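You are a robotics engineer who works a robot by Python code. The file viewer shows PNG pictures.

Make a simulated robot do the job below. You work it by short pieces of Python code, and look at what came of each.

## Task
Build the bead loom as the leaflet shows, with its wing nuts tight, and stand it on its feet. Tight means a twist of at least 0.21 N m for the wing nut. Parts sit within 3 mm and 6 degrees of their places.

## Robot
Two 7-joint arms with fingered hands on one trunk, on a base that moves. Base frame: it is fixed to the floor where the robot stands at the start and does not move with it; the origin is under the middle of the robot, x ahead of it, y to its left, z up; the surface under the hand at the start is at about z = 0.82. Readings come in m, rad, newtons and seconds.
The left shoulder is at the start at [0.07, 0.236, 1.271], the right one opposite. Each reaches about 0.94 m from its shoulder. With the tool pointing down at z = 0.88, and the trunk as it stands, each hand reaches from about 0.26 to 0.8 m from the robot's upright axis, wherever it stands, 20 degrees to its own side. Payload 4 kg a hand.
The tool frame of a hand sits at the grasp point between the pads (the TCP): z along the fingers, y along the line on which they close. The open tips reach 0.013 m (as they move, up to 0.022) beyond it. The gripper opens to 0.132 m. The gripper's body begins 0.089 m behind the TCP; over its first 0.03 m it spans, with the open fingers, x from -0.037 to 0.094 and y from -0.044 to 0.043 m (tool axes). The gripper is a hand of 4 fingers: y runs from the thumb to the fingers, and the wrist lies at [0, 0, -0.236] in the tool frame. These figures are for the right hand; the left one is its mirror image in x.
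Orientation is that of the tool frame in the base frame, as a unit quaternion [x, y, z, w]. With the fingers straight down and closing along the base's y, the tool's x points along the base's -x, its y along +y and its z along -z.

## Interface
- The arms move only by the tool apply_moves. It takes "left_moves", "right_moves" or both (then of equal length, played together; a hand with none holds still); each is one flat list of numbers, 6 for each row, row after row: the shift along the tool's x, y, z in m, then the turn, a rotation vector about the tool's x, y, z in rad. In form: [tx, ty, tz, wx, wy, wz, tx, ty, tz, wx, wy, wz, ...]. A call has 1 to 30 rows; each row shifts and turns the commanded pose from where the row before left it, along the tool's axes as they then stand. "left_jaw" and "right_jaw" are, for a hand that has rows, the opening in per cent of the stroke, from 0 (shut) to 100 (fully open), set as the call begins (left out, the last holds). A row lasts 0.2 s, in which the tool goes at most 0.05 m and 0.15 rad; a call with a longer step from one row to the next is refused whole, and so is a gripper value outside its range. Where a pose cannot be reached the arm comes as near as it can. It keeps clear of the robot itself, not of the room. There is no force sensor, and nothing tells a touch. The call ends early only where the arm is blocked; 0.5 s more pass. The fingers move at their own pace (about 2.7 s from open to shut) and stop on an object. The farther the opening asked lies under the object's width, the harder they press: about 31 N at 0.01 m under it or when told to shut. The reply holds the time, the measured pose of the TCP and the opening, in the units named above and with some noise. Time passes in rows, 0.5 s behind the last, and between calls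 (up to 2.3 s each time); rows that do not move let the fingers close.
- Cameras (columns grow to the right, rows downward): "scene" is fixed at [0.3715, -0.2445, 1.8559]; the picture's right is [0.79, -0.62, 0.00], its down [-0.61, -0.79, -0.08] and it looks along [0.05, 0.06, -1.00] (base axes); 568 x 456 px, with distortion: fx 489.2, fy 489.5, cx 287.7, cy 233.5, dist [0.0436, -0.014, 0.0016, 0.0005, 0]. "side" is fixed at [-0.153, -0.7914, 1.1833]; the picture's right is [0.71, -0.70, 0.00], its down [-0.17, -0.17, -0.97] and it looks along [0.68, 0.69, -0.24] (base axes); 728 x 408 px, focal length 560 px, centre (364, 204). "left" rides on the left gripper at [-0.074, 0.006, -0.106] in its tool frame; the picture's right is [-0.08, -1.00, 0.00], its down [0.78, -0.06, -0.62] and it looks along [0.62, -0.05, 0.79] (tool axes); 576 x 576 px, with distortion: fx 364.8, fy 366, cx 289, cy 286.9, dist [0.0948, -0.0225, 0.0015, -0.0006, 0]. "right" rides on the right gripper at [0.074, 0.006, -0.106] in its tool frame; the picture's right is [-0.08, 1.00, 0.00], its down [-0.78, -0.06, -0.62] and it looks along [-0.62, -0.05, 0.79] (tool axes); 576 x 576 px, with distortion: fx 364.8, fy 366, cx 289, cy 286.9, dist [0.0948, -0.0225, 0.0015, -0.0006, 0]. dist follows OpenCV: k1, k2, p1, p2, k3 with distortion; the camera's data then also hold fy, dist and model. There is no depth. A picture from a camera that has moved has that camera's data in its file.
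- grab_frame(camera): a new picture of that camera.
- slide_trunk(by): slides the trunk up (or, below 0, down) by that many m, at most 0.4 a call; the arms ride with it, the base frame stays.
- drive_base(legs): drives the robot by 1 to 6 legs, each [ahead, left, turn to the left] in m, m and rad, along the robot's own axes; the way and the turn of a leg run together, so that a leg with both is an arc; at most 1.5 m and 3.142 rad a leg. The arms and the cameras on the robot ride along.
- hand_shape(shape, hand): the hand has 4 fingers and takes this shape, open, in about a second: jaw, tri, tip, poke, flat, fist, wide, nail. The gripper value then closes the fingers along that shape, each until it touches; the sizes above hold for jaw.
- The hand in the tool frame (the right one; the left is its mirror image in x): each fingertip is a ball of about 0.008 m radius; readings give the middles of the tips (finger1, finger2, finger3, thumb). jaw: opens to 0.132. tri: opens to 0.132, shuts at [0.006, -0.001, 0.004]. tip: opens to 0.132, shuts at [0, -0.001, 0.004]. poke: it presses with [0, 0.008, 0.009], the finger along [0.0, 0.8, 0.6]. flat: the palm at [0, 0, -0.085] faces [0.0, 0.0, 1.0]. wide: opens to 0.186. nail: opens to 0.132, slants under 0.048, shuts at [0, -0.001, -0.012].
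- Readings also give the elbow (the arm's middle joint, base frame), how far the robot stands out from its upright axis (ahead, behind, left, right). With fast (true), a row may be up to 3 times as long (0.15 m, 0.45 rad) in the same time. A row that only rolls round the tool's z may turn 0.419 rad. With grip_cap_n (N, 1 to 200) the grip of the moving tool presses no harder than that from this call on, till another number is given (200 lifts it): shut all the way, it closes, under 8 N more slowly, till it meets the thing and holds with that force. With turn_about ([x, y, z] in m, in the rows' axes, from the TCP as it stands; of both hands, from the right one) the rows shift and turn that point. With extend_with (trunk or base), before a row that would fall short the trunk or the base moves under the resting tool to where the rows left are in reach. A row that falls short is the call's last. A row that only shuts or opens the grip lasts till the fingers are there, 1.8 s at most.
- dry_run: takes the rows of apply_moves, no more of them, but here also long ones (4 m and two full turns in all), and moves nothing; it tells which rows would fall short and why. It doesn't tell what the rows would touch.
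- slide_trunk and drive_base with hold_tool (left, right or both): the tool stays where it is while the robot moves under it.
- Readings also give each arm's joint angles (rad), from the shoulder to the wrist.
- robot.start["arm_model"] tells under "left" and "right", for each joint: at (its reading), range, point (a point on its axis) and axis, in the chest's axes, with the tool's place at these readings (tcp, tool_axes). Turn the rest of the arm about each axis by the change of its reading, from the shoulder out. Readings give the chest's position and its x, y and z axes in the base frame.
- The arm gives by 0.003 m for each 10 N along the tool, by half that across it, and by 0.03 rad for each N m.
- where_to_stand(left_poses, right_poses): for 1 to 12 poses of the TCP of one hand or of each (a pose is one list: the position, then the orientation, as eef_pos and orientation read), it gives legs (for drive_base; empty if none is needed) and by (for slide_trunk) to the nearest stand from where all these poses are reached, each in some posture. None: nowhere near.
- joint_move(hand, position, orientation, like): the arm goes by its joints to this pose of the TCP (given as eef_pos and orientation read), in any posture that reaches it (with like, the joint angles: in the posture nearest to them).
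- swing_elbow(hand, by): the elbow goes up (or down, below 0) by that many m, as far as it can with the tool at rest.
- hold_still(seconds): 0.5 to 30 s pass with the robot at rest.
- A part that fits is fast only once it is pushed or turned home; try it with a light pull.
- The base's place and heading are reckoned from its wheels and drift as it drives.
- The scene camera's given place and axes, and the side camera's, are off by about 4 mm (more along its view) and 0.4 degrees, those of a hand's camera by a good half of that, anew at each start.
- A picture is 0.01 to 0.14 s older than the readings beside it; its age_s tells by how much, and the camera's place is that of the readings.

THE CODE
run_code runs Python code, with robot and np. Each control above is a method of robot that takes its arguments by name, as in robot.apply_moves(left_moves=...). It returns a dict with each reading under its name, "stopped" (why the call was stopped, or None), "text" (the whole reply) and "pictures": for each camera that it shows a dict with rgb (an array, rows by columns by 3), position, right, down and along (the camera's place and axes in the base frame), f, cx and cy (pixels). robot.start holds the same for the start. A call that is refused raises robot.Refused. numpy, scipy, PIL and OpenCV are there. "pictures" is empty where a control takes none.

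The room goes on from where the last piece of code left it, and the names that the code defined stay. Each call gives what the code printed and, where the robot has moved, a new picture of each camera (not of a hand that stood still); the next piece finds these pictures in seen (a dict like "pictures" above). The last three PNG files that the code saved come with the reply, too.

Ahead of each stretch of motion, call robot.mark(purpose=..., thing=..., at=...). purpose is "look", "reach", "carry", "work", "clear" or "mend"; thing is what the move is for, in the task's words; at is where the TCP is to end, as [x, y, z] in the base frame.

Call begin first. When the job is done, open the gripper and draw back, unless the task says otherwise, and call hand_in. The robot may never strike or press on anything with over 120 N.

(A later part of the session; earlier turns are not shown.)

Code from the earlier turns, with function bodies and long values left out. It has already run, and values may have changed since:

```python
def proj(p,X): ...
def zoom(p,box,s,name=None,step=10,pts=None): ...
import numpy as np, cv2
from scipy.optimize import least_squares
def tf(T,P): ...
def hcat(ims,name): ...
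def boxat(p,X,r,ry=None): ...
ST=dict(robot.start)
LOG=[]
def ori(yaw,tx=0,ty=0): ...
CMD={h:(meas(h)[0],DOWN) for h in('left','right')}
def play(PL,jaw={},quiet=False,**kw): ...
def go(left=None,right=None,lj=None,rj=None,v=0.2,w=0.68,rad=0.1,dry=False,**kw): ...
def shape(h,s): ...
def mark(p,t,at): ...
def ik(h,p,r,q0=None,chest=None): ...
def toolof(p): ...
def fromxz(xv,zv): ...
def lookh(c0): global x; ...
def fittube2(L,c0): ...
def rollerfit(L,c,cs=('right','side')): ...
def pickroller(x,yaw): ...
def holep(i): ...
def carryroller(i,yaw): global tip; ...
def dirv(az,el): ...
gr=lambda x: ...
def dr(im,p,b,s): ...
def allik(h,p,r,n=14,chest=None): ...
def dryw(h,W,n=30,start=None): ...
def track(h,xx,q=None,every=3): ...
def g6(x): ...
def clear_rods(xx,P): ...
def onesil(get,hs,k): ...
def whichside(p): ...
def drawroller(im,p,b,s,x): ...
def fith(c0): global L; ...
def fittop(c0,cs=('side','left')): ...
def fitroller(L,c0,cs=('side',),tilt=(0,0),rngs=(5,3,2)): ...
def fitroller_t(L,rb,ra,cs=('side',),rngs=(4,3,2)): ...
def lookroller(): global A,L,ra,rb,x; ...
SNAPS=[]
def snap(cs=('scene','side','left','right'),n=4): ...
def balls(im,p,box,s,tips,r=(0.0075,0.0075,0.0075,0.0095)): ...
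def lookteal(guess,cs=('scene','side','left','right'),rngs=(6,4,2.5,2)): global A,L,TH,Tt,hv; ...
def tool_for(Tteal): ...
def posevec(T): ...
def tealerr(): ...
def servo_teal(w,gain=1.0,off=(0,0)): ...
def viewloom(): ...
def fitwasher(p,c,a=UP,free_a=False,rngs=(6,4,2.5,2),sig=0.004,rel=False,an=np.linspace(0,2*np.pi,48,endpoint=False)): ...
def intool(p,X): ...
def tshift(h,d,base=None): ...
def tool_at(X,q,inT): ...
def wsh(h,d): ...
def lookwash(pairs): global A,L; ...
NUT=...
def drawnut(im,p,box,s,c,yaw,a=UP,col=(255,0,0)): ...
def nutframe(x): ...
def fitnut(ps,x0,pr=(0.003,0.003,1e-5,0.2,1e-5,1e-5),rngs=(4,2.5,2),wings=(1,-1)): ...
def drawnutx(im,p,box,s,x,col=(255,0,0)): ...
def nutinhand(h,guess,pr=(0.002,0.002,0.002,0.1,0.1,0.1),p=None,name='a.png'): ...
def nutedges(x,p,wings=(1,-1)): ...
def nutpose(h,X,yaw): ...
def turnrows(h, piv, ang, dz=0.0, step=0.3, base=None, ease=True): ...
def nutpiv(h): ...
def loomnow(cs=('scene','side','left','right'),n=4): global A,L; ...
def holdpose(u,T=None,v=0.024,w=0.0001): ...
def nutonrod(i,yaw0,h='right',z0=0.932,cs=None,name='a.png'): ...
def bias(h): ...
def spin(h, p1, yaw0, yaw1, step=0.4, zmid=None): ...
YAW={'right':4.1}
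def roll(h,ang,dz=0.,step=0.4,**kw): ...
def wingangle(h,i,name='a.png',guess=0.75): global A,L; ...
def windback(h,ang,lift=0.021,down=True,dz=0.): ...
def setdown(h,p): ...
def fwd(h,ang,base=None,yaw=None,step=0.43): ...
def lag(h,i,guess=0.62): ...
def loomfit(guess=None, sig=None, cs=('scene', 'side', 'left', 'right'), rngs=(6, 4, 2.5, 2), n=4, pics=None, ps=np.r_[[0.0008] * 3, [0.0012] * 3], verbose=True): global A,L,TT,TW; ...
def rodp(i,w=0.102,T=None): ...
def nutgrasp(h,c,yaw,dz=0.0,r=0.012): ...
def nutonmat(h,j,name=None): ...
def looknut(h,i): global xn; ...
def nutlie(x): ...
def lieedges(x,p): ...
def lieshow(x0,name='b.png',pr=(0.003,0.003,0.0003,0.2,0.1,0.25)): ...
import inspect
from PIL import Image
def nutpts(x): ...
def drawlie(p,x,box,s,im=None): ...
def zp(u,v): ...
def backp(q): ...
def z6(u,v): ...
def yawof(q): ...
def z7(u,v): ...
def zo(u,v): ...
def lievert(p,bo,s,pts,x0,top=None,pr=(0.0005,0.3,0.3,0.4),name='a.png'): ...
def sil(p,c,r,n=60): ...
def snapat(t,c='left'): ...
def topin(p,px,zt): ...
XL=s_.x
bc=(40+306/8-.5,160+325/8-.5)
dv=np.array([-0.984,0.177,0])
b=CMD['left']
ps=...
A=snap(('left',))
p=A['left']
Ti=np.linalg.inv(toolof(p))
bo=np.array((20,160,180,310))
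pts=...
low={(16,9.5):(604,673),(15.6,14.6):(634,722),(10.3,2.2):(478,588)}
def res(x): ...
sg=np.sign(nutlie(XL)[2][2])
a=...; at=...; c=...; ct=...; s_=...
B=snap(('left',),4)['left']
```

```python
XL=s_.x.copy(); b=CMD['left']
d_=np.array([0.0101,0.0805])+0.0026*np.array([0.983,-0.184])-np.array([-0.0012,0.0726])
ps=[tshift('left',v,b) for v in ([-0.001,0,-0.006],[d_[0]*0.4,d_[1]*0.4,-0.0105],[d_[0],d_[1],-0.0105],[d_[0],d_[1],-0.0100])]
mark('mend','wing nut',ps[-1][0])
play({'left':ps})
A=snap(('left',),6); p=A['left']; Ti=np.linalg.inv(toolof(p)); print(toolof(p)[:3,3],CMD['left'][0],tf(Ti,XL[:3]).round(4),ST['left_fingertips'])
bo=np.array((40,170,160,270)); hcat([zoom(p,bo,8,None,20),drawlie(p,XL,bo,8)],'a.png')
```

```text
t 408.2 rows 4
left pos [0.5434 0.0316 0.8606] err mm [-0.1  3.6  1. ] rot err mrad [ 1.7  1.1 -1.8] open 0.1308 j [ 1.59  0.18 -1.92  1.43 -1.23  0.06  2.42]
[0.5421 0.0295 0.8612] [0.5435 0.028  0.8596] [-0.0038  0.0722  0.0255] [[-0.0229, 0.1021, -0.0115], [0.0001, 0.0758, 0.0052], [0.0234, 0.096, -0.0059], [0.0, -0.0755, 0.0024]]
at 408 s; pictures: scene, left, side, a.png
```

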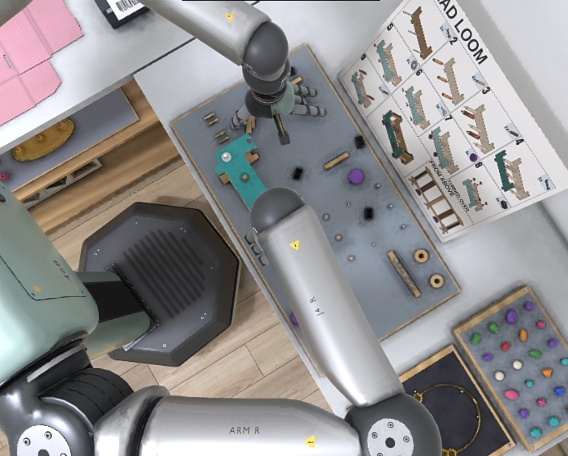

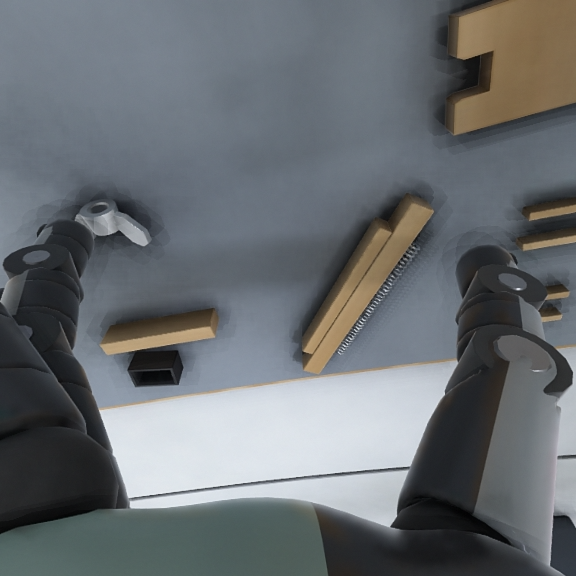

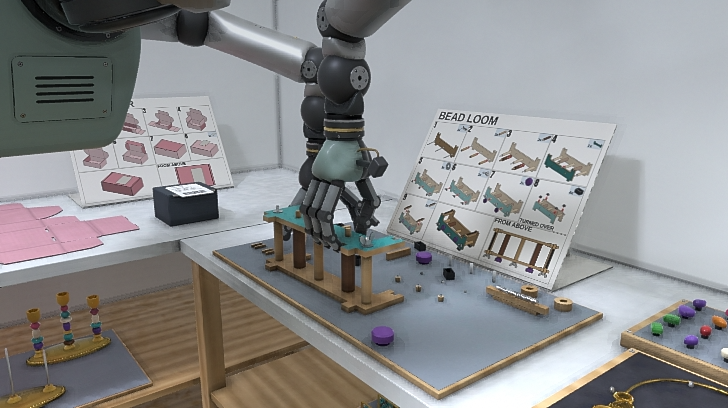

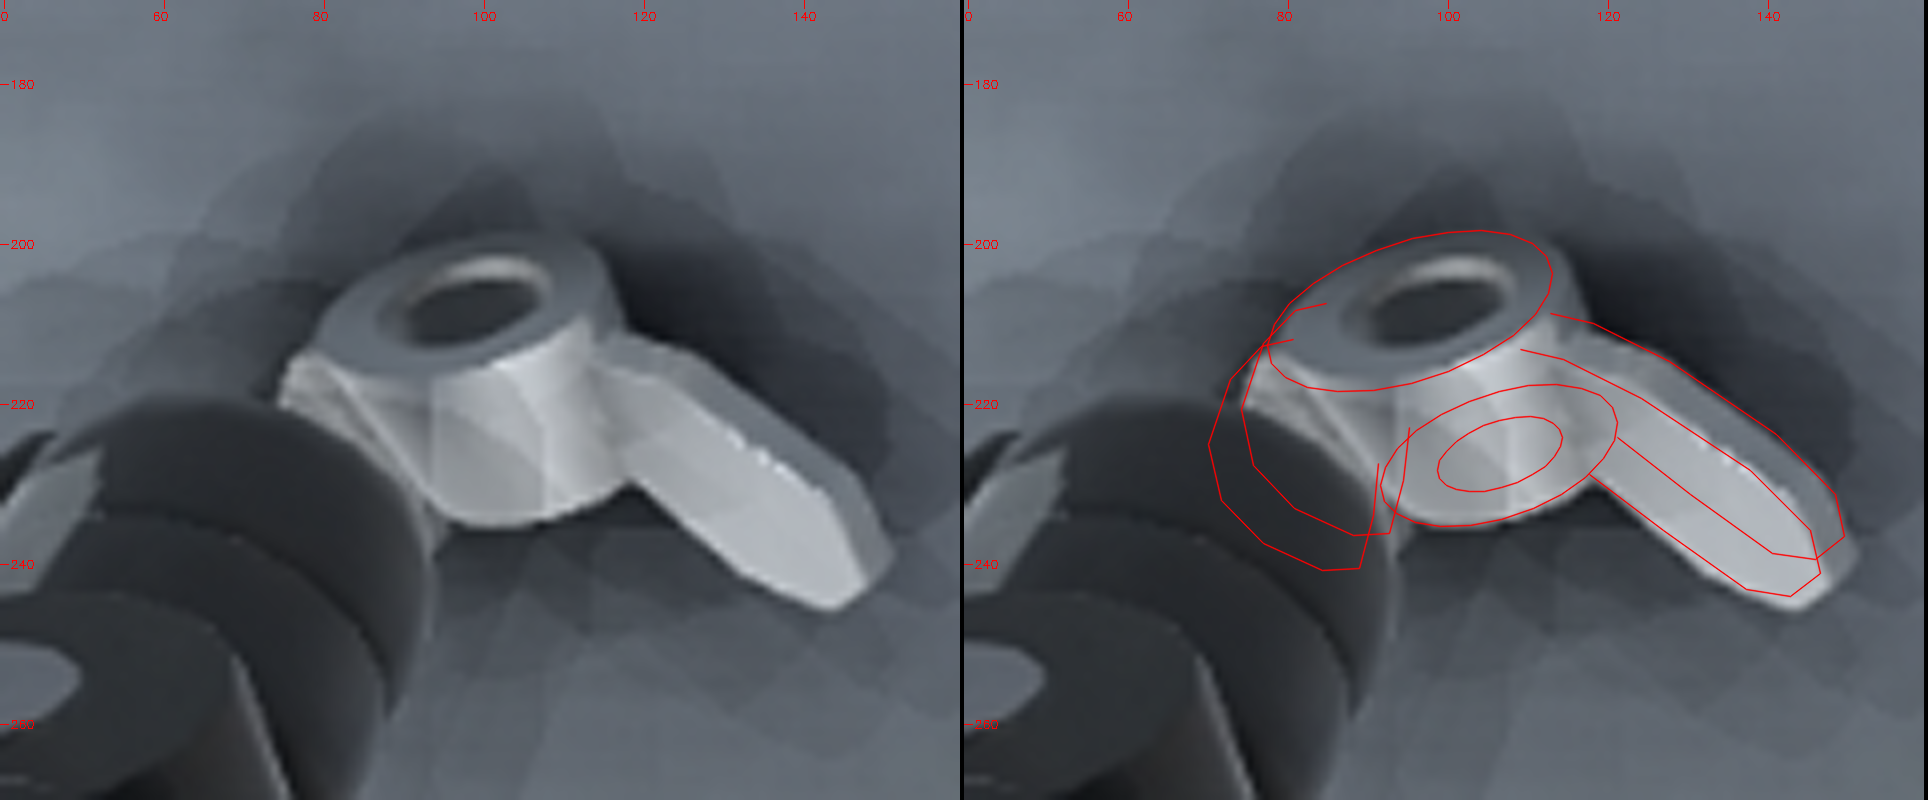

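```python
print(topin(p,(97.0,207.0),0.0255))
dv=np.array([-0.975,0.22,0]); b=CMD['left']; BD=b
off=np.array([0.0,-0.0012,0])
ps=[tshift('left',off+dv*s*0.001+np.array([0,0,z*0.001]),b) for s,z in ((0,4.5),(0,7.2),(4,7.3),(8,7.5))]
mark('mend','wing nut',ps[-1][0])
play({'left':ps})
A=snap(('left',),2)
zoom(A['left'],(30,180,170,300),7,'a.png')
print(toolof(A['left'])[:3,3], ST['left_fingertips'])
```

```text
[-0.0044  0.0715  0.0255]
t 409.5 rows 4
left pos [0.5398 0.022  0.8525] err mm [-1.1  1.4  0.4] rot err mrad [ 1.7  1.1 -1.8] open 0.1308 j [ 1.59  0.16 -1.94  1.42 -1.21  0.07  2.44]
[0.5399 0.0218 0.8527] [[-0.0229, 0.1021, -0.0115], [0.0001, 0.0758, 0.0052], [0.0234, 0.096, -0.0059], [0.0, -0.0755, 0.0024]]
at 409 s; pictures: scene, left, side, a.png
```

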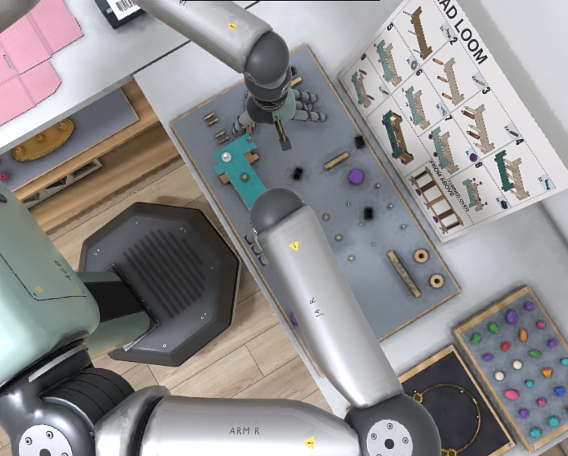

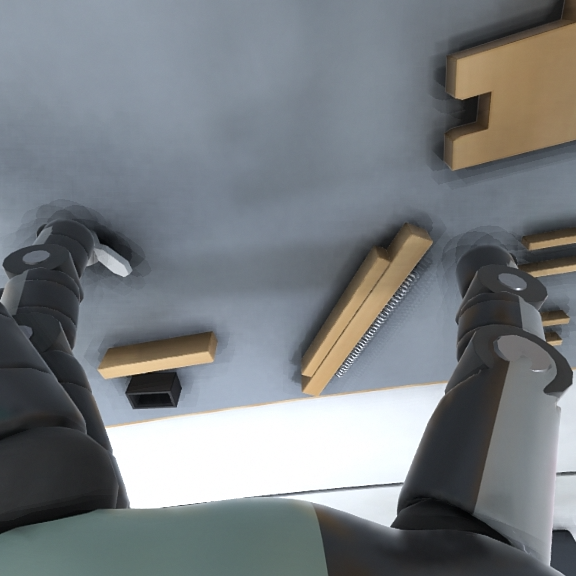

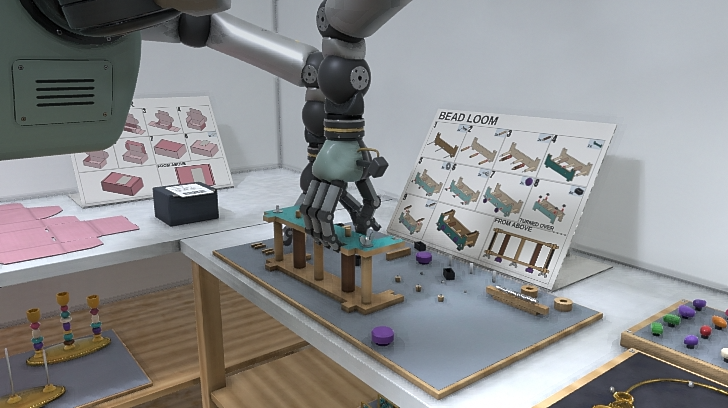

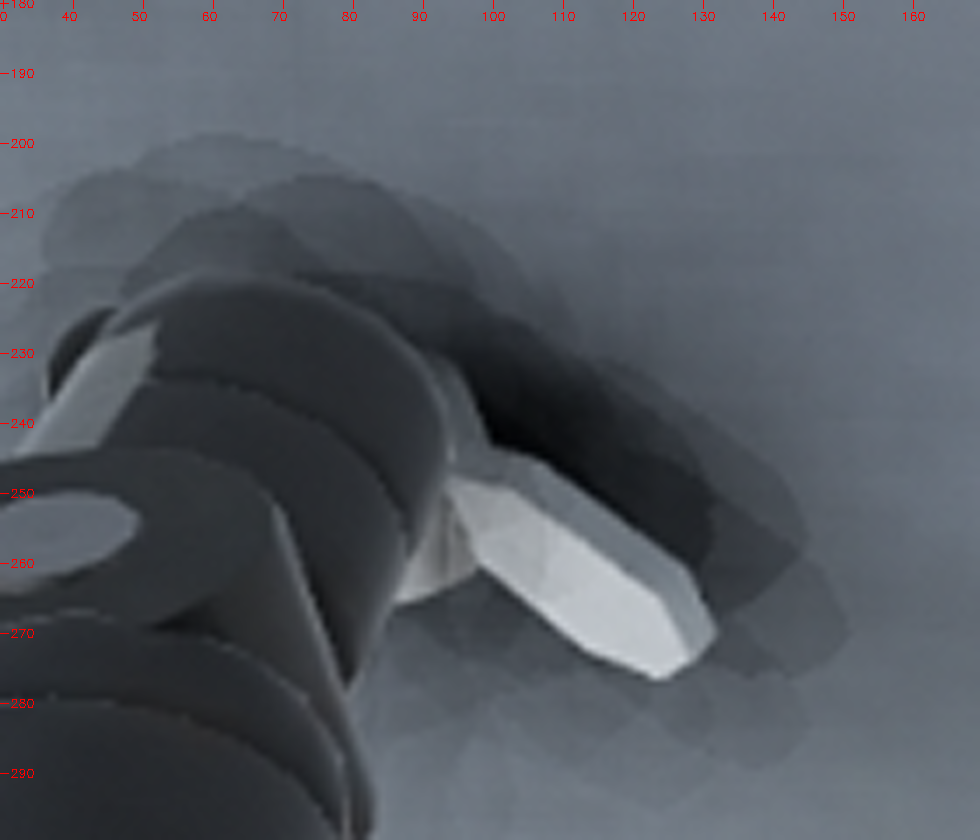

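```python
def wingfit(p,bo,s,pts,low,x0,zc=0.8356,name='a.png'):
    Ti=np.linalg.inv(toolof(p)); sg=np.sign(nutlie(x0)[2][2])
    def res(x):
        c,d,n,a=nutlie(x); r=[]; zz=lambda u,v: np.array([bo[0]+u/s-0.5,bo[1]+v/s-0.5])
        for k,q in pts.items(): r+=list(proj(p,np.array([c+k[0]*d*0.001+k[1]*a*0.001+NUT['t']*n*sg]))[0]-zz(*q))
        for k,q in low.items(): r+=list(proj(p,np.array([c+k[0]*d*0.001+k[1]*a*0.001-NUT['t']*n*sg]))[0]-zz(*q))
        return np.r_[r,(x[2]-zc)/0.0005]
    s_=least_squares(res,x0,x_scale=[.001,.001,.001,.1,.1,.1]); c,d,n,a=nutlie(s_.x); print(s_.x.round(4),np.abs(s_.fun).max().round(2),tf(Ti,c).round(4),(Ti[:3,:3]@a).round(3))
    Image.fromarray(drawlie(p,s_.x,np.array(bo),s)).save(name); return s_.x
p=A['left']
x_=wingfit(p,(30,180,170,300),7,{(10.3,2.2):(505,487),(16,9.5):(655,597),(15.6,14.6):(692,660),(12.7,16.2):(657,682),(8.7,14.4):(580,645),(5.6,8.6):(482,565)},{(10.3,2.2):(542,462),(16,9.5):(688,572),(15.6,14.6):(718,632)},XL)
```

```text
[ 0.6131 -0.0038  0.8356  1.3258  0.1464  0.2765] 0.91 [0.0054 0.0774 0.0169] [ 0.976 -0.158  0.147]
at 409 s; pictures: a.png
```

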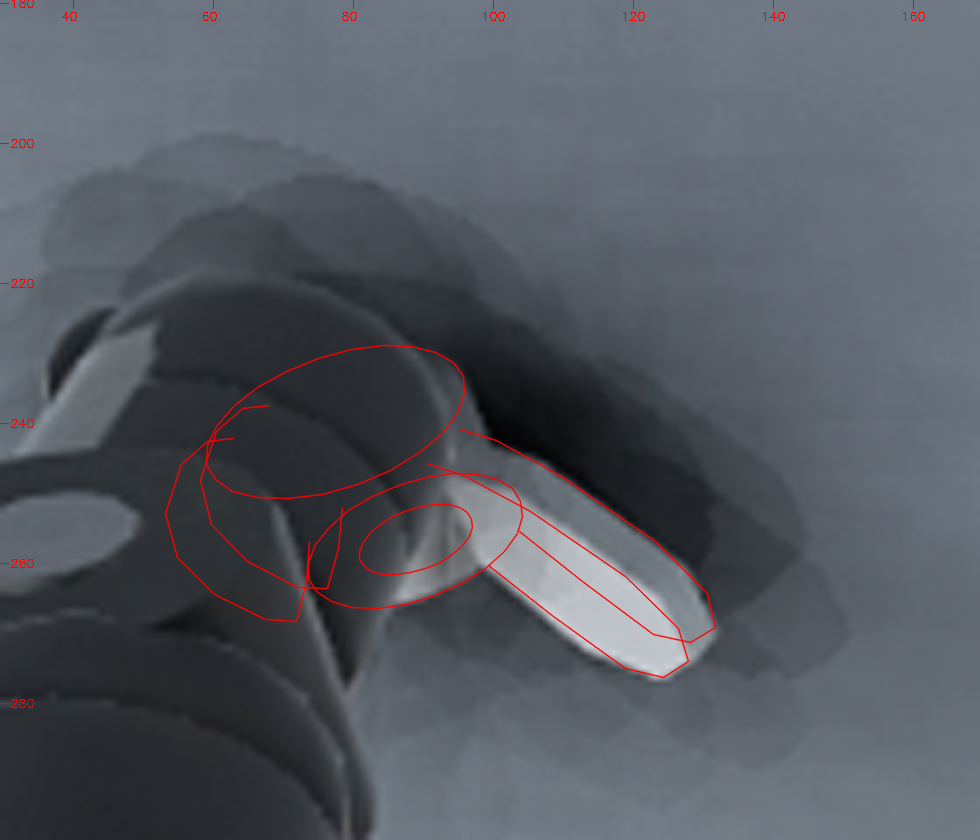

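```python
A=snap(n=10); T=toolof(A['left']); bw=tf(T,[0,0.074,0.005])
ims=[]
for c_,r_,s in (('right',40,10),('side',20,20),('scene',20,20)):
    q=A[c_]; print(c_,proj(q,bw)); 
    try:
        box=boxat(q,bw+[0,0,0.005],r_,r_); ims.append(zoom(q,box,s,None,10))
    except Exception as e: print(e)
hcat(ims,'a.png')
Image.fromarray(A['right']['rgb']).resize((1152,1152),Image.LANCZOS).save('b.png')
f=A['left']['f32'][200:310,20:130]; g=np.clip(f/110,0,1)**0.8*255
Image.fromarray(g.astype(np.uint8)).resize((990,990),Image.BICUBIC).save('c.png')
```

```text
right [ 87.4908 408.0996]
side [358.7917 233.0904]
scene [306.0244 112.8415]
at 409 s; pictures: b.png, c.png
```

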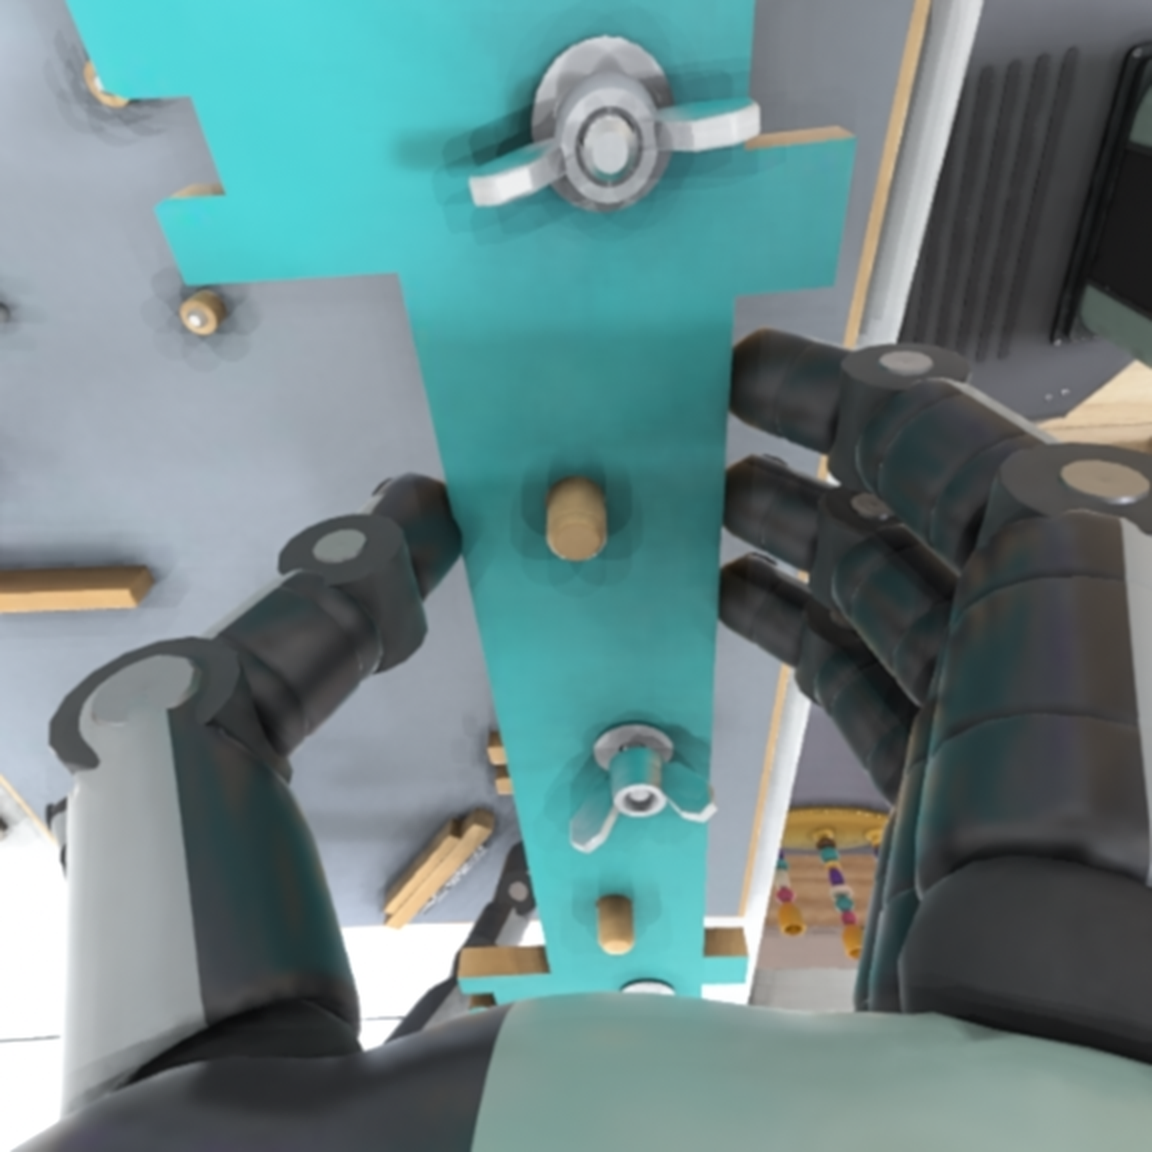

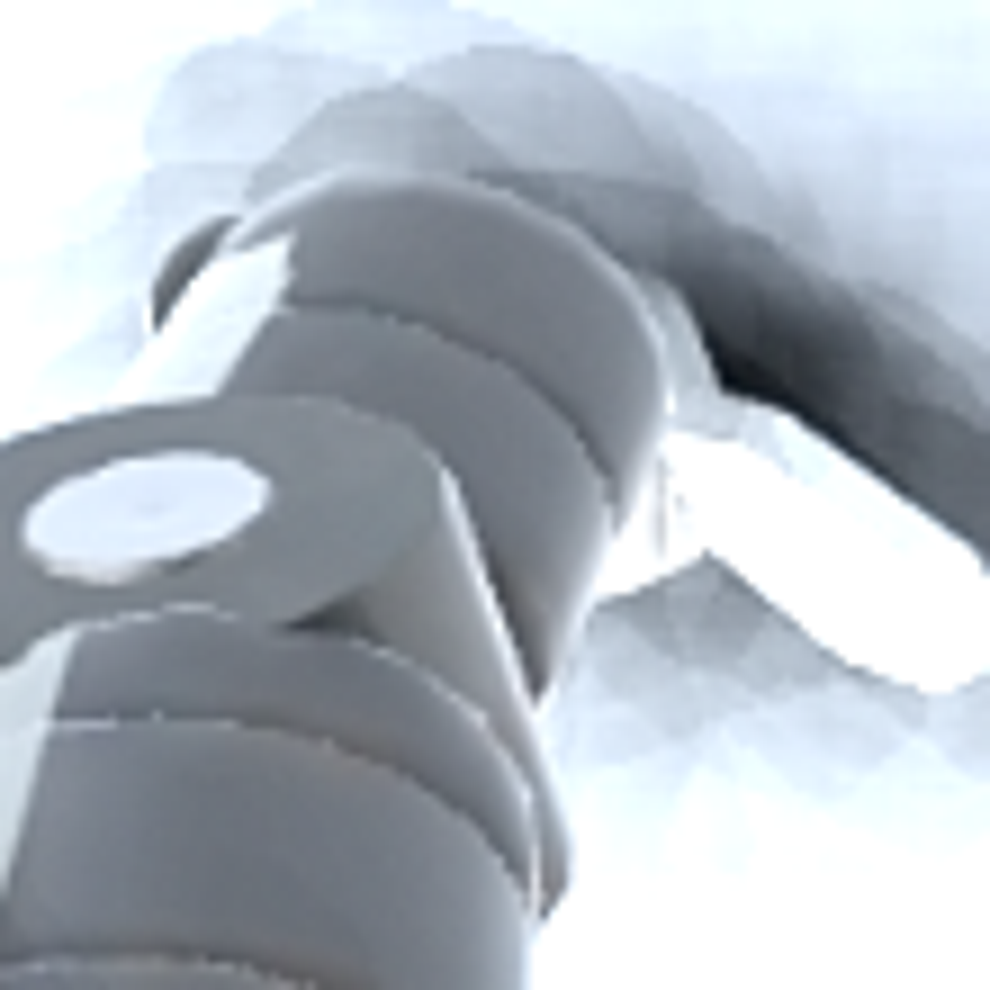

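```python
XL=x_.copy(); XL[:2]+=[-0.0004,0.0]; c,d,n,a=nutlie(XL); ah=np.array([a[0],a[1],0]); ah/=np.linalg.norm(ah)
y1=XL[3]+np.pi; y0=YAW['left']; bl=np.array([-0.0013,0.0018,0.0010])
PK=np.array([0,0.008,0.005])
tg=tool_at(np.r_[(c+ah*0.003)[:2],0.875]-bl,ori(y1),PK); p0=CMD['left'][0]
mark('mend','wing nut',tg[0])
go(left=[(p0+[0.002,0,0.020],CMD['left'][1]),tg],v=0.12,rad=0.015); YAW['left']=y1
shape('left','poke')
A=snap(('left',),6); p=A['left']; Ti=np.linalg.inv(toolof(p)); print(toolof(p)[:3,3],CMD['left'][0],tf(Ti,XL[:3]).round(4),ST['left_fingertips'])
bo=np.array((200,130,380,310)); hcat([zoom(p,bo,5,None,20),drawlie(p,XL,bo,5)],'a.png')
```

```text
t 410.6 rows 4
left pos [0.6037 0.0019 0.8803] err mm [-3.3  2.6  1.3] rot err mrad [-1.2  1.6 -4.4] open 0.1308 j [ 1.6   0.01 -1.92  1.06 -1.27  0.2   2.4 ]
None 0.0001 [[-0.0231  0.0089 -0.0285]
 [-0.0002  0.0091 -0.0317]
 [ 0.0231  0.0093 -0.03  ]
 [ 0.0004  0.0025  0.006 ]]
[0.6038 0.0017 0.88  ] [ 0.607  -0.0007  0.879 ] [-0.003   0.0099  0.0444] [[-0.0231, 0.0089, -0.0285], [-0.0002, 0.0091, -0.0317], [0.0231, 0.0093, -0.03], [0.0004, 0.0025, 0.006]]
at 412 s; pictures: scene, left, side, a.png
```

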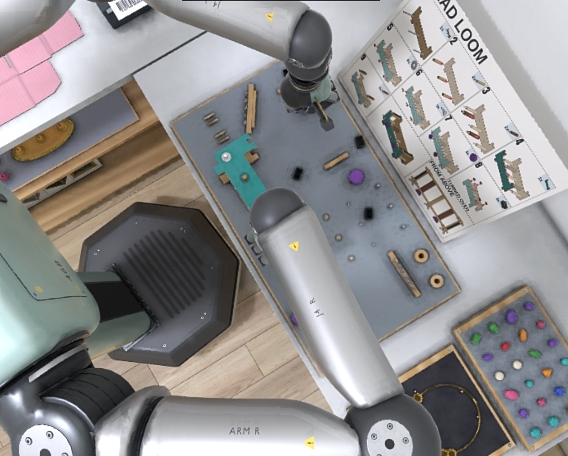

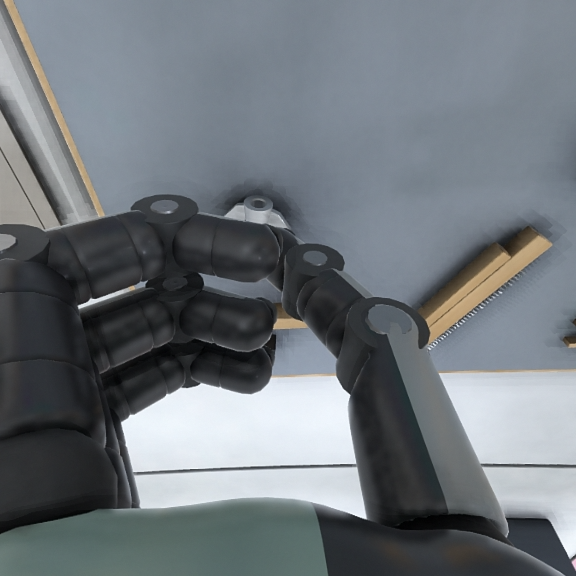

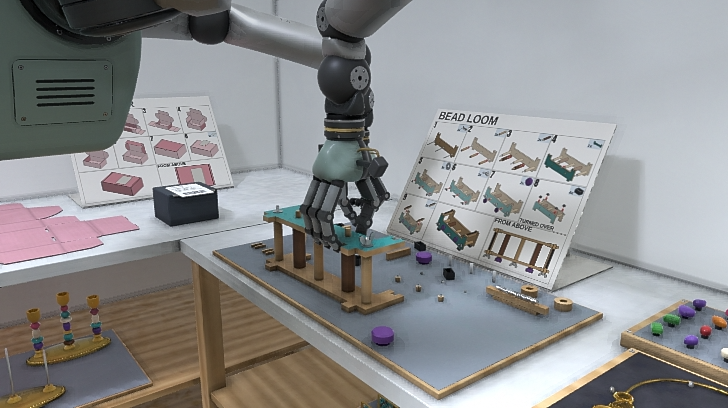

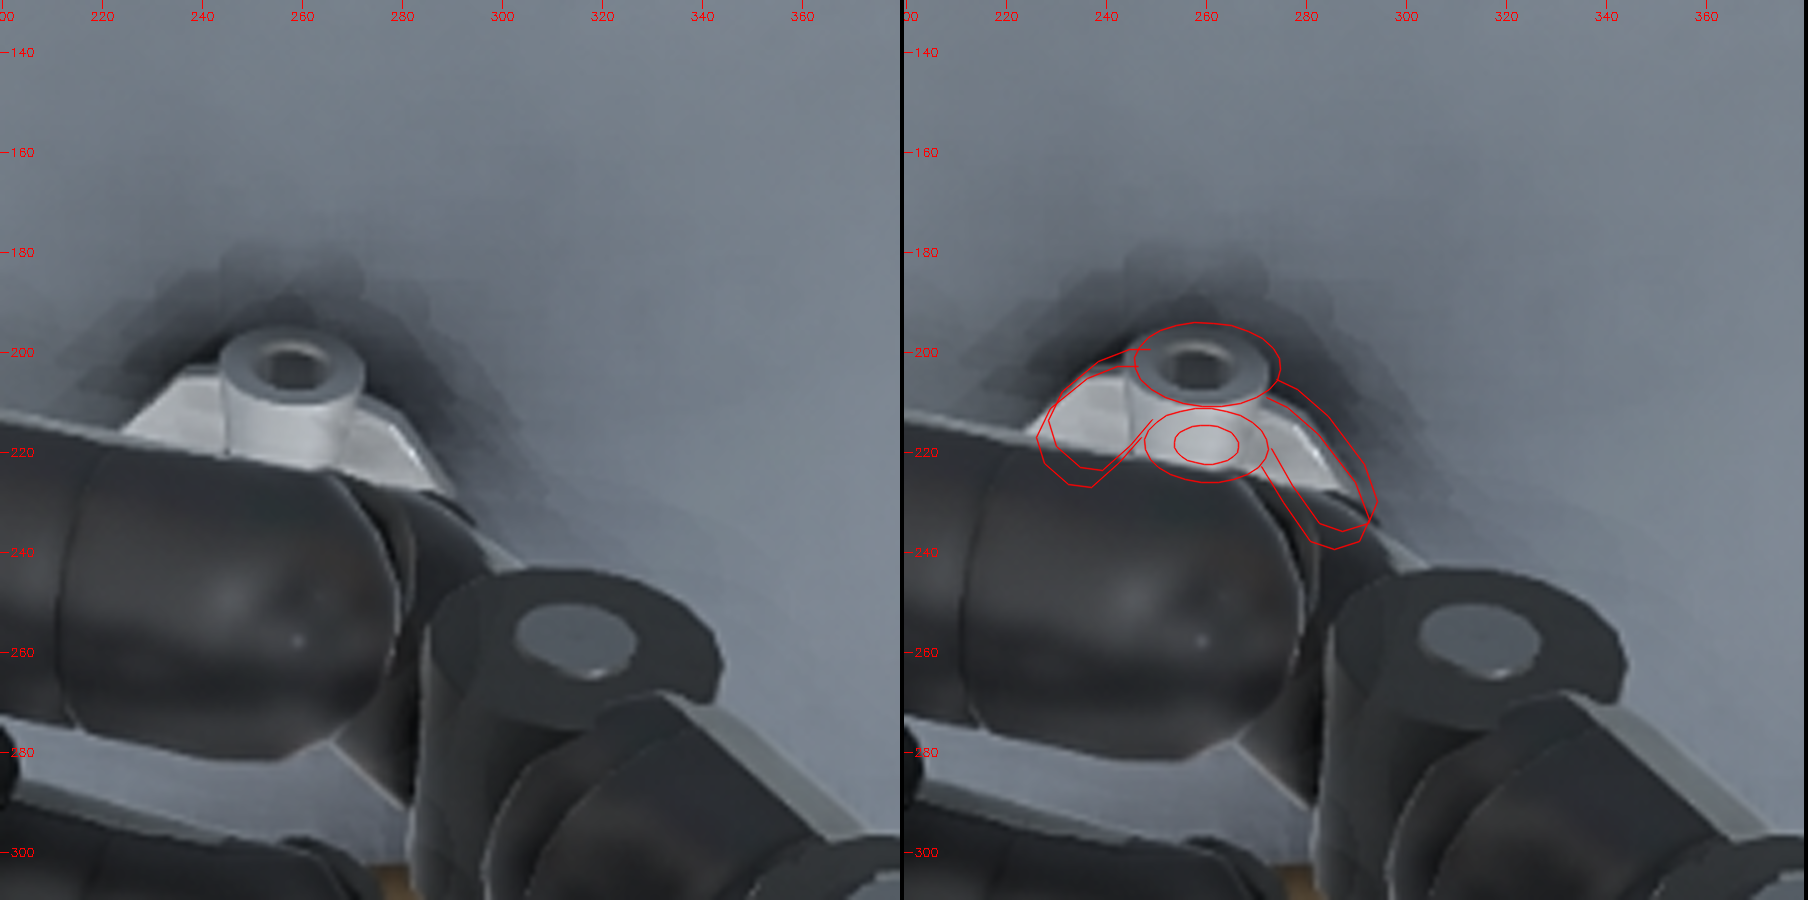

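```python
for k,l in enumerate(LOG):
    for h in('left','right'):
        if l[h+'_shape']=='nail':
            ft=np.array(l[h+'_fingertips']); has=[i for i,s in enumerate(SNAPS) if abs(s[0]-l['t'])<0.06 and h in s[1]]
            print(k,l['t'],h,np.array(l[h+'_eef_pos']),l[h+'_opening'],ft[1],ft[3],has)
```

```text
85 179.0 right [ 0.4023 -0.149   0.979 ] 0.131 [-0.0005  0.074   0.0052] [ 0.0001 -0.0744  0.0047] []
86 179.9 left [0.498  0.1029 0.9649] 0.1319 [0.0002 0.0743 0.0054] [ 0.     -0.076   0.0032] []
86 179.9 right [ 0.4024 -0.149   0.979 ] 0.1316 [-0.0005  0.074   0.0052] [-0.0002 -0.076   0.0038] []
87 183.9 left [0.3877 0.0621 0.8525] 0.0301 [ 0.0003  0.022  -0.0105] [ 0.     -0.0246 -0.0125] [12]
87 183.9 right [ 0.4964 -0.4617  0.8505] 0.0298 [ 0.0004  0.0218 -0.0114] [ 0.     -0.0231 -0.0119] [12]
88 184.8 left [0.3897 0.0626 0.8324] 0.0301 [ 0.0003  0.022  -0.0105] [ 0.     -0.0246 -0.0125] [13]
88 184.8 right [ 0.4953 -0.4615  0.8334] 0.0298 [ 0.0004  0.0218 -0.0114] [ 0.     -0.0231 -0.0119] [13]
89 185.7 left [0.3896 0.0626 0.8273] 0.0302 [ 0.0003  0.022  -0.0105] [ 0.     -0.0246 -0.0125] []
89 185.7 right [ 0.4957 -0.4609  0.8277] 0.0298 [ 0.0004  0.0218 -0.0114] [ 0.     -0.0231 -0.0119] []
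90 187.4 left [0.3893 0.0624 0.8274] 0.0107 [-0.0002  0.0127 -0.0109] [ 0.0003 -0.0153 -0.0123] [14]
90 187.4 right [ 0.4952 -0.4619  0.8279] 0.0088 [ 0.0006  0.0118 -0.0098] [-0.0001 -0.0183 -0.012 ] [14]
91 188.5 left [0.3909 0.0626 0.8519] 0.0105 [-0.0002  0.0127 -0.0109] [ 0.0003 -0.0153 -0.0123] [15]
91 188.5 right [ 0.4944 -0.4618  0.8514] 0.0087 [ 0.0006  0.0118 -0.0098] [-0.0001 -0.0183 -0.012 ] [15]
92 192.7 left [ 0.4083 -0.0205  0.9423] 0.0105 [-0.0002  0.0127 -0.0109] [ 0.0003 -0.0153 -0.0123] [16]
92 192.7 right [ 0.3763 -0.2617  0.9427] 0.0087 [ 0.0006  0.0118 -0.0098] [-0.0001 -0.0183 -0.012 ] [16]
93 193.3 left [ 0.4085 -0.0205  0.9392] 0.0105 [-0.0002  0.0127 -0.0109] [ 0.0003 -0.0153 -0.0123] [17]
93 193.3 right [ 0.3769 -0.2583  0.9391] 0.0087 [ 0.0006  0.0118 -0.0098] [-0.0001 -0.0183 -0.012 ] [17]
94 194.8 left [ 0.4088 -0.0194  0.9269] 0.0101 [-0.0002  0.0127 -0.0109] [ 0.0003 -0.0153 -0.0123] [18]
94 194.8 right [ 0.3759 -0.2587  0.9278] 0.0073 [-0.0004  0.0092 -0.0116] [ 0.0001 -0.0164 -0.0128] [18]
95 197.7 left [ 0.4143 -0.0176  0.964 ] 0.0278 [ 0.0007  0.022  -0.0096] [ 0.0002 -0.0248 -0.0117] [19]
95 197.7 right [ 0.3777 -0.2676  0.9724] 0.0278 [ 0.0003  0.0217 -0.0102] [-0.0004 -0.0239 -0.0119] [19]
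96 198.6 left [ 0.4143 -0.0177  0.9637] 0.0278 [ 0.0007  0.022  -0.0096] [ 0.0002 -0.0248 -0.0117] []
97 199.5 left [ 0.4143 -0.0177  0.9638] 0.0278 [ 0.0007  0.022  -0.0096] [ 0.0002 -0.0248 -0.0117] []
97 199.5 right [ 0.3777 -0.2676  0.9723] 0.1312 [0.0005 0.0731 0.0052] [-0.0008 -0.0759  0.0029] []
98 204.1 left [0.422  0.0765 0.9754] 0.0278 [ 0.0007  0.022  -0.0096] [ 0.0002 -0.0248 -0.0117] [20]
98 204.1 right [ 0.6464 -0.081   0.8418] 0.0302 [-0.0009  0.0217 -0.0105] [ 0.0006 -0.0241 -0.0128] [20]
99 205.1 left [0.4217 0.0768 0.9755] 0.0278 [ 0.0007  0.022  -0.0096] [ 0.0002 -0.0248 -0.0117] []
99 205.1 right [ 0.6461 -0.0804  0.8276] 0.0296 [-0.0009  0.0217 -0.0105] [ 0.0006 -0.0241 -0.0128] []
100 207.8 left [0.4217 0.077  0.9749] 0.0278 [ 0.0007  0.022  -0.0096] [ 0.0002 -0.0248 -0.0117] []
100 207.8 right [ 0.6446 -0.0801  0.8283] 0.0003 [ 0.      0.0039 -0.0133] [ 0.0001 -0.0095 -0.0136] []
101 208.8 left [0.4219 0.077  0.975 ] 0.0278 [ 0.0007  0.022  -0.0096] [ 0.0002 -0.0248 -0.0117] [21]
101 208.8 right [ 0.6457 -0.0811  0.8504] 0.0 [ 0.0001  0.0045 -0.0119] [ 0.0001 -0.0095 -0.0136] [21]
102 210.5 left [0.4217 0.077  0.9749] 0.0278 [ 0.0007  0.022  -0.0096] [ 0.0002 -0.0248 -0.0117] []
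102 210.5 right [ 0.6464 -0.0816  0.8268] 0.0285 [ 0.0002  0.0214 -0.0118] [ 0.0002 -0.0241 -0.0133] [22]
103 211.3 left [0.4227 0.0766 0.9742] 0.0278 [ 0.0007  0.022  -0.0096] [ 0.0002 -0.0248 -0.0117] []
103 211.3 right [ 0.6479 -0.081   0.8257] 0.0194 [ 0.0001  0.016  -0.0114] [-0.0006 -0.0202 -0.0119] []
104 212.4 left [0.4227 0.0767 0.9744] 0.0278 [ 0.0007  0.022  -0.0096] [ 0.0002 -0.0248 -0.0117] [23]
104 212.4 right [ 0.6457 -0.0805  0.8476] 0.0094 [ 0.0004  0.0109 -0.0115] [ 0.0004 -0.0181 -0.0124] [23]
105 216.7 left [0.4227 0.0761 0.9743] 0.0278 [ 0.0007  0.022  -0.0096] [ 0.0002 -0.0248 -0.0117] [24]
105 216.7 right [ 0.3915 -0.1393  0.9405] 0.0094 [ 0.0004  0.0109 -0.0115] [ 0.0004 -0.0181 -0.0124] [24]
106 218.6 left [0.4226 0.0761 0.9743] 0.0278 [ 0.0007  0.022  -0.0096] [ 0.0002 -0.0248 -0.0117] [25]
106 218.6 right [ 0.3928 -0.1407  0.9286] 0.0093 [-0.0003  0.0111 -0.0099] [ 0.0004 -0.0181 -0.0124] [25]
107 221.2 left [0.4224 0.0761 0.9742] 0.0278 [ 0.0007  0.022  -0.0096] [ 0.0002 -0.0248 -0.0117] []
107 221.2 right [ 0.3932 -0.1489  0.9753] 0.028 [-0.0008  0.0216 -0.0114] [ 0.0002 -0.0225 -0.0122] []
108 222.1 left [0.4227 0.0761 0.9743] 0.0278 [ 0.0007  0.022  -0.0096] [ 0.0002 -0.0248 -0.0117] []
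109 227.2 left [0.4237 0.0759 0.9752] 0.0278 [ 0.0007  0.022  -0.0096] [ 0.0002 -0.0248 -0.0117] [26]
110 228.3 left [0.4236 0.0759 0.9752] 0.0278 [ 0.0007  0.022  -0.0096] [ 0.0002 -0.0248 -0.0117] []
111 229.8 left [0.4236 0.0759 0.9752] 0.0278 [ 0.0007  0.022  -0.0096] [ 0.0002 -0.0248 -0.0117] [27]
112 231.3 left [0.4237 0.0759 0.9752] 0.0278 [ 0.0007  0.022  -0.0096] [ 0.0002 -0.0248 -0.0117] [28]
113 234.4 left [0.4236 0.0764 0.9752] 0.0278 [ 0.0007  0.022  -0.0096] [ 0.0002 -0.0248 -0.0117] [29]
114 235.1 left [0.4238 0.0764 0.9751] 0.0278 [ 0.0007  0.022  -0.0096] [ 0.0002 -0.0248 -0.0117] [30]
115 235.9 left [0.4236 0.0764 0.9752] 0.0278 [ 0.0007  0.022  -0.0096] [ 0.0002 -0.0248 -0.0117] [31]
116 236.6 left [0.4236 0.0764 0.9752] 0.0278 [ 0.0007  0.022  -0.0096] [ 0.0002 -0.0248 -0.0117] [32]
117 237.7 left [0.4236 0.0763 0.9752] 0.0278 [ 0.0007  0.022  -0.0096] [ 0.0002 -0.0248 -0.0117] [33]
118 238.4 left [0.4235 0.0764 0.9752] 0.0278 [ 0.0007  0.022  -0.0096] [ 0.0002 -0.0248 -0.0117] [34]
119 239.7 left [0.4238 0.0764 0.975 ] 0.0278 [ 0.0007  0.022  -0.0096] [ 0.0002 -0.0248 -0.0117] [35, 36]
at 412 s; pictures: none, as the robot has not moved
```

```python
def bright(p,box,s,top=130):
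    f=p['rgb'][box[1]:box[3],box[0]:box[2]].astype(float); g=np.clip(f/top,0,1)**0.8*255
    return np.array(Image.fromarray(g.astype(np.uint8)).resize(((box[2]-box[0])*s,(box[3]-box[1])*s),Image.BICUBIC))
bx=(170,215,400,345)
Image.fromarray(np.vstack([bright(SNAPS[i][1]['left'],bx,5,190) for i in (13,15)])).save('a.png')
Image.fromarray(np.vstack([bright(SNAPS[i][1]['right'],bx,5,190) for i in (21,23)])).save('b.png')
```

```text
at 412 s; pictures: a.png, b.png
```

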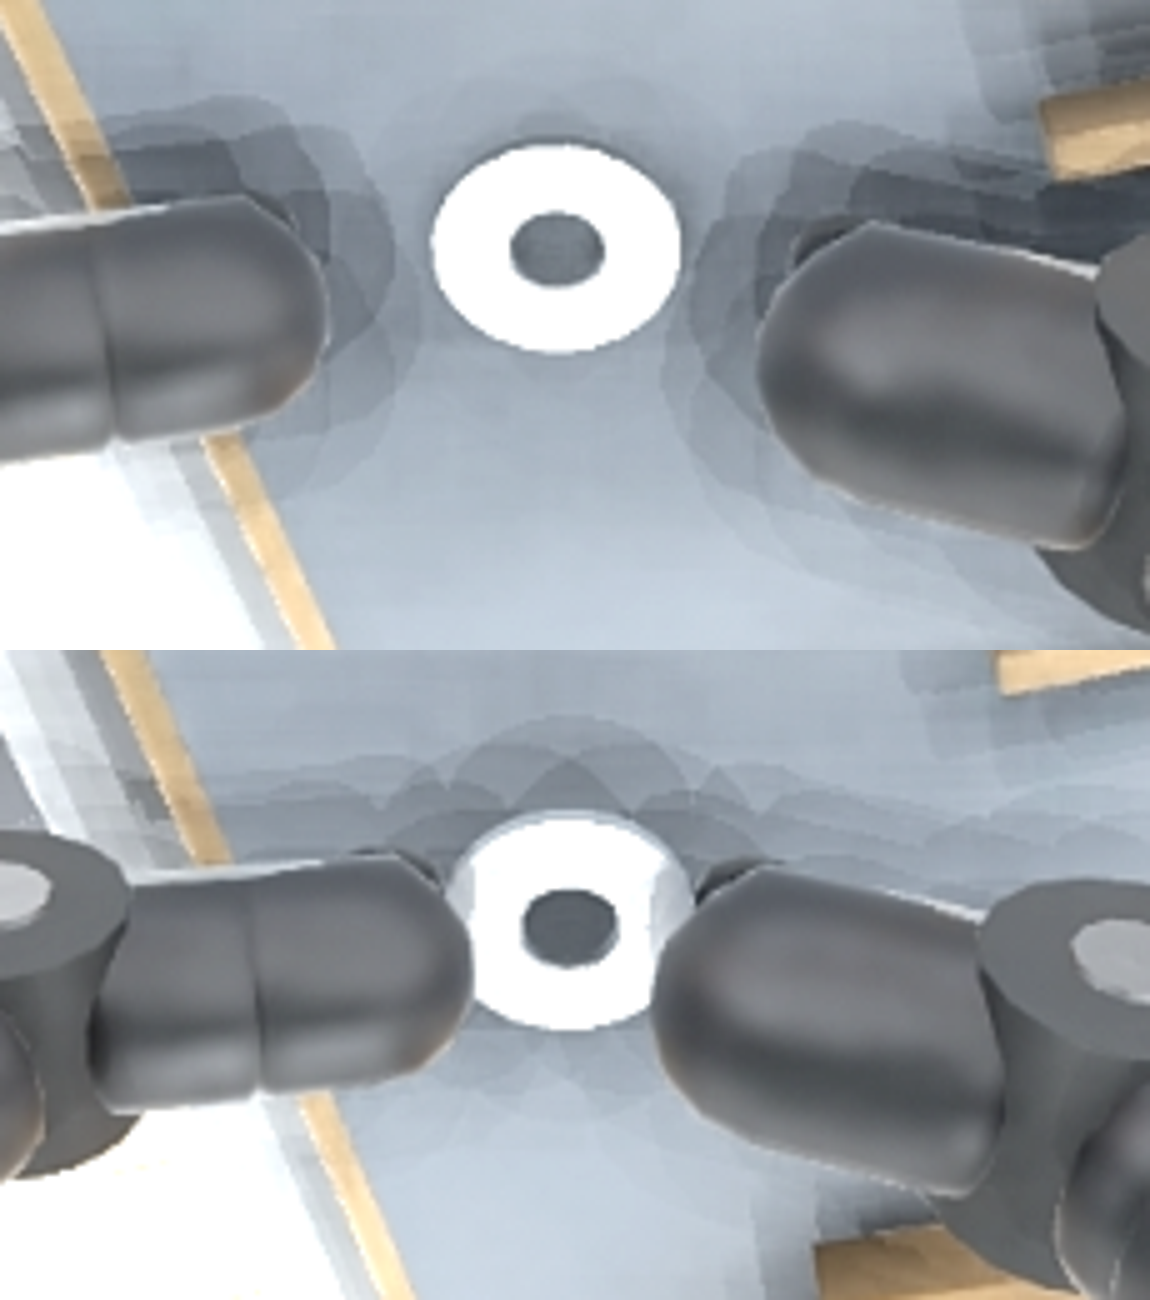

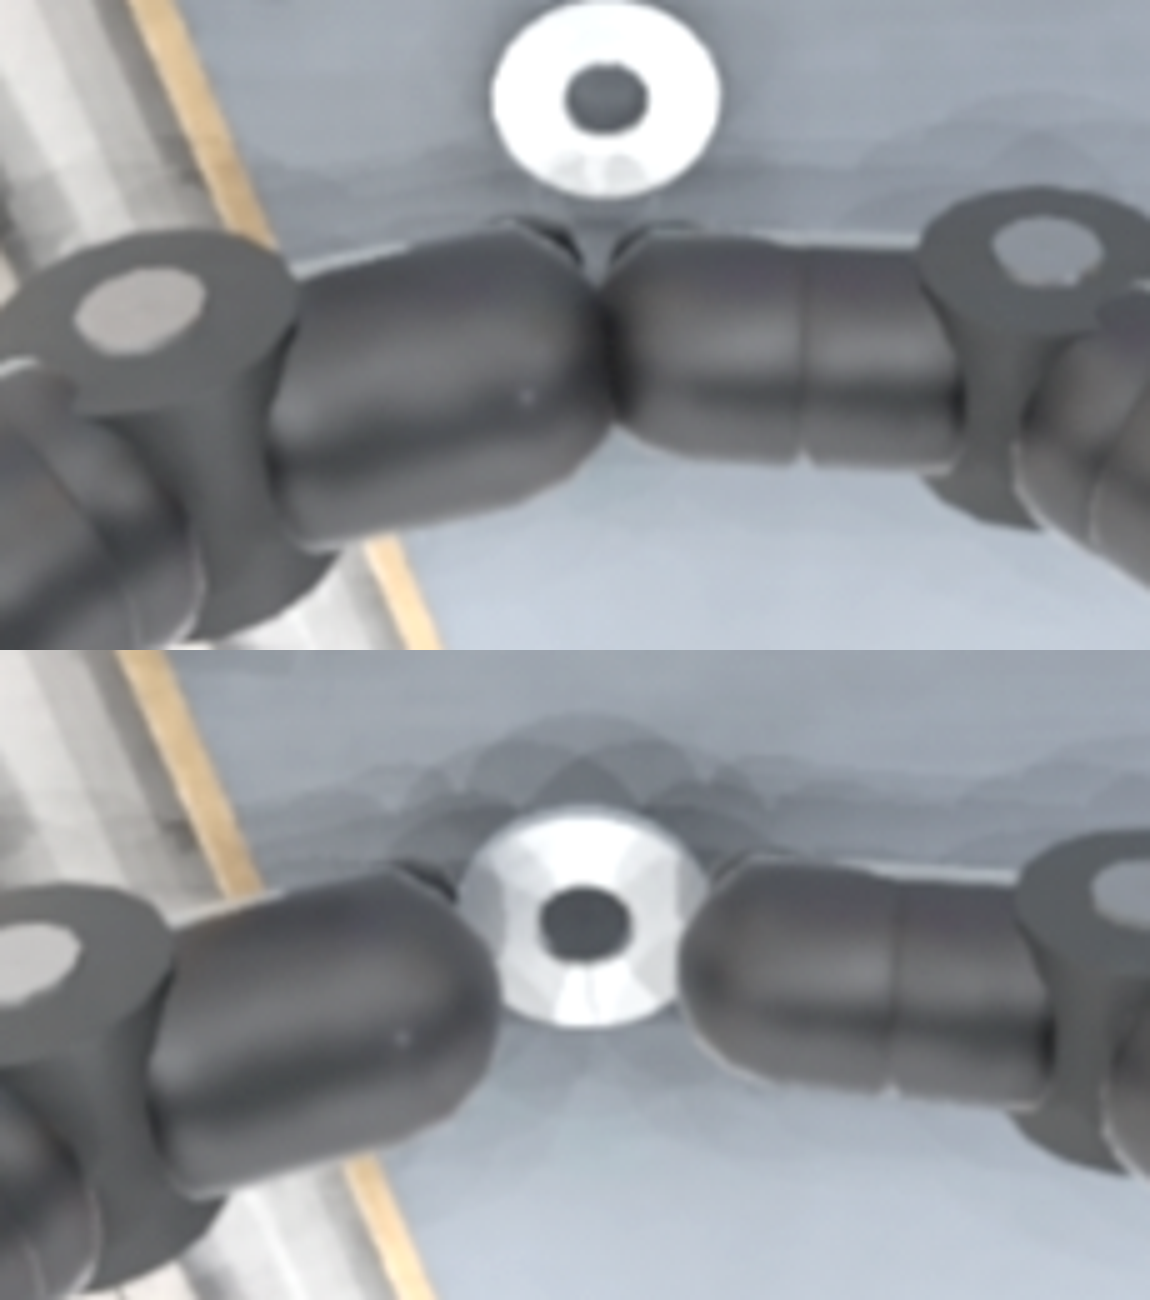

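```python
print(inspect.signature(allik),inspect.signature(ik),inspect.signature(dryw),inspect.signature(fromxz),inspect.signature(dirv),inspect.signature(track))
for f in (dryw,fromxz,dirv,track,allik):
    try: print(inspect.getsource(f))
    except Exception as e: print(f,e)
print(dirv(0.3,0.2), fromxz(np.array([0,0,-1.]),np.array([0,-1.,0])).as_matrix())
```

```text
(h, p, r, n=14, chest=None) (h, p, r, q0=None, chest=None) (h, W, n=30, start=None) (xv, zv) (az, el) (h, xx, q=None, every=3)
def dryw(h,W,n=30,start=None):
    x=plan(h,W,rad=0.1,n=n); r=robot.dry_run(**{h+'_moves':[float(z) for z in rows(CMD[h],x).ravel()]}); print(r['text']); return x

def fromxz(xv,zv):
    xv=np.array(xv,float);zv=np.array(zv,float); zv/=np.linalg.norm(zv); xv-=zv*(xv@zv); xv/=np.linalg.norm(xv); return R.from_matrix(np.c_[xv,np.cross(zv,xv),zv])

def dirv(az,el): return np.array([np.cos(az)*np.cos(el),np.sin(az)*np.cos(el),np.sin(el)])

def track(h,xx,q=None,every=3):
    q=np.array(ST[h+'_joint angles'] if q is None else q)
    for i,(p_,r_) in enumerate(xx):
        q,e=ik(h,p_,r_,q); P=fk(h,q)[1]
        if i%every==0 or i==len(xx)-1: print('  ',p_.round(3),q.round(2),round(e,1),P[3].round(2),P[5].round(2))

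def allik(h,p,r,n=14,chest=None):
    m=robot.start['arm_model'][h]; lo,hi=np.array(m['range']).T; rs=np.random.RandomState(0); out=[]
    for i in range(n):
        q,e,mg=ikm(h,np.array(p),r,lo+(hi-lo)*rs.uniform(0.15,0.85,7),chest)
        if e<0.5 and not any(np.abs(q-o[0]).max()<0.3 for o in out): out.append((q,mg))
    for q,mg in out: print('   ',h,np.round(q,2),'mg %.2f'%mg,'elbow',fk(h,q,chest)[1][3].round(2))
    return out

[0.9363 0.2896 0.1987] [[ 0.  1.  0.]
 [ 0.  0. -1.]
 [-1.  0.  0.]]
at 412 s; pictures: none, as the robot has not moved
```

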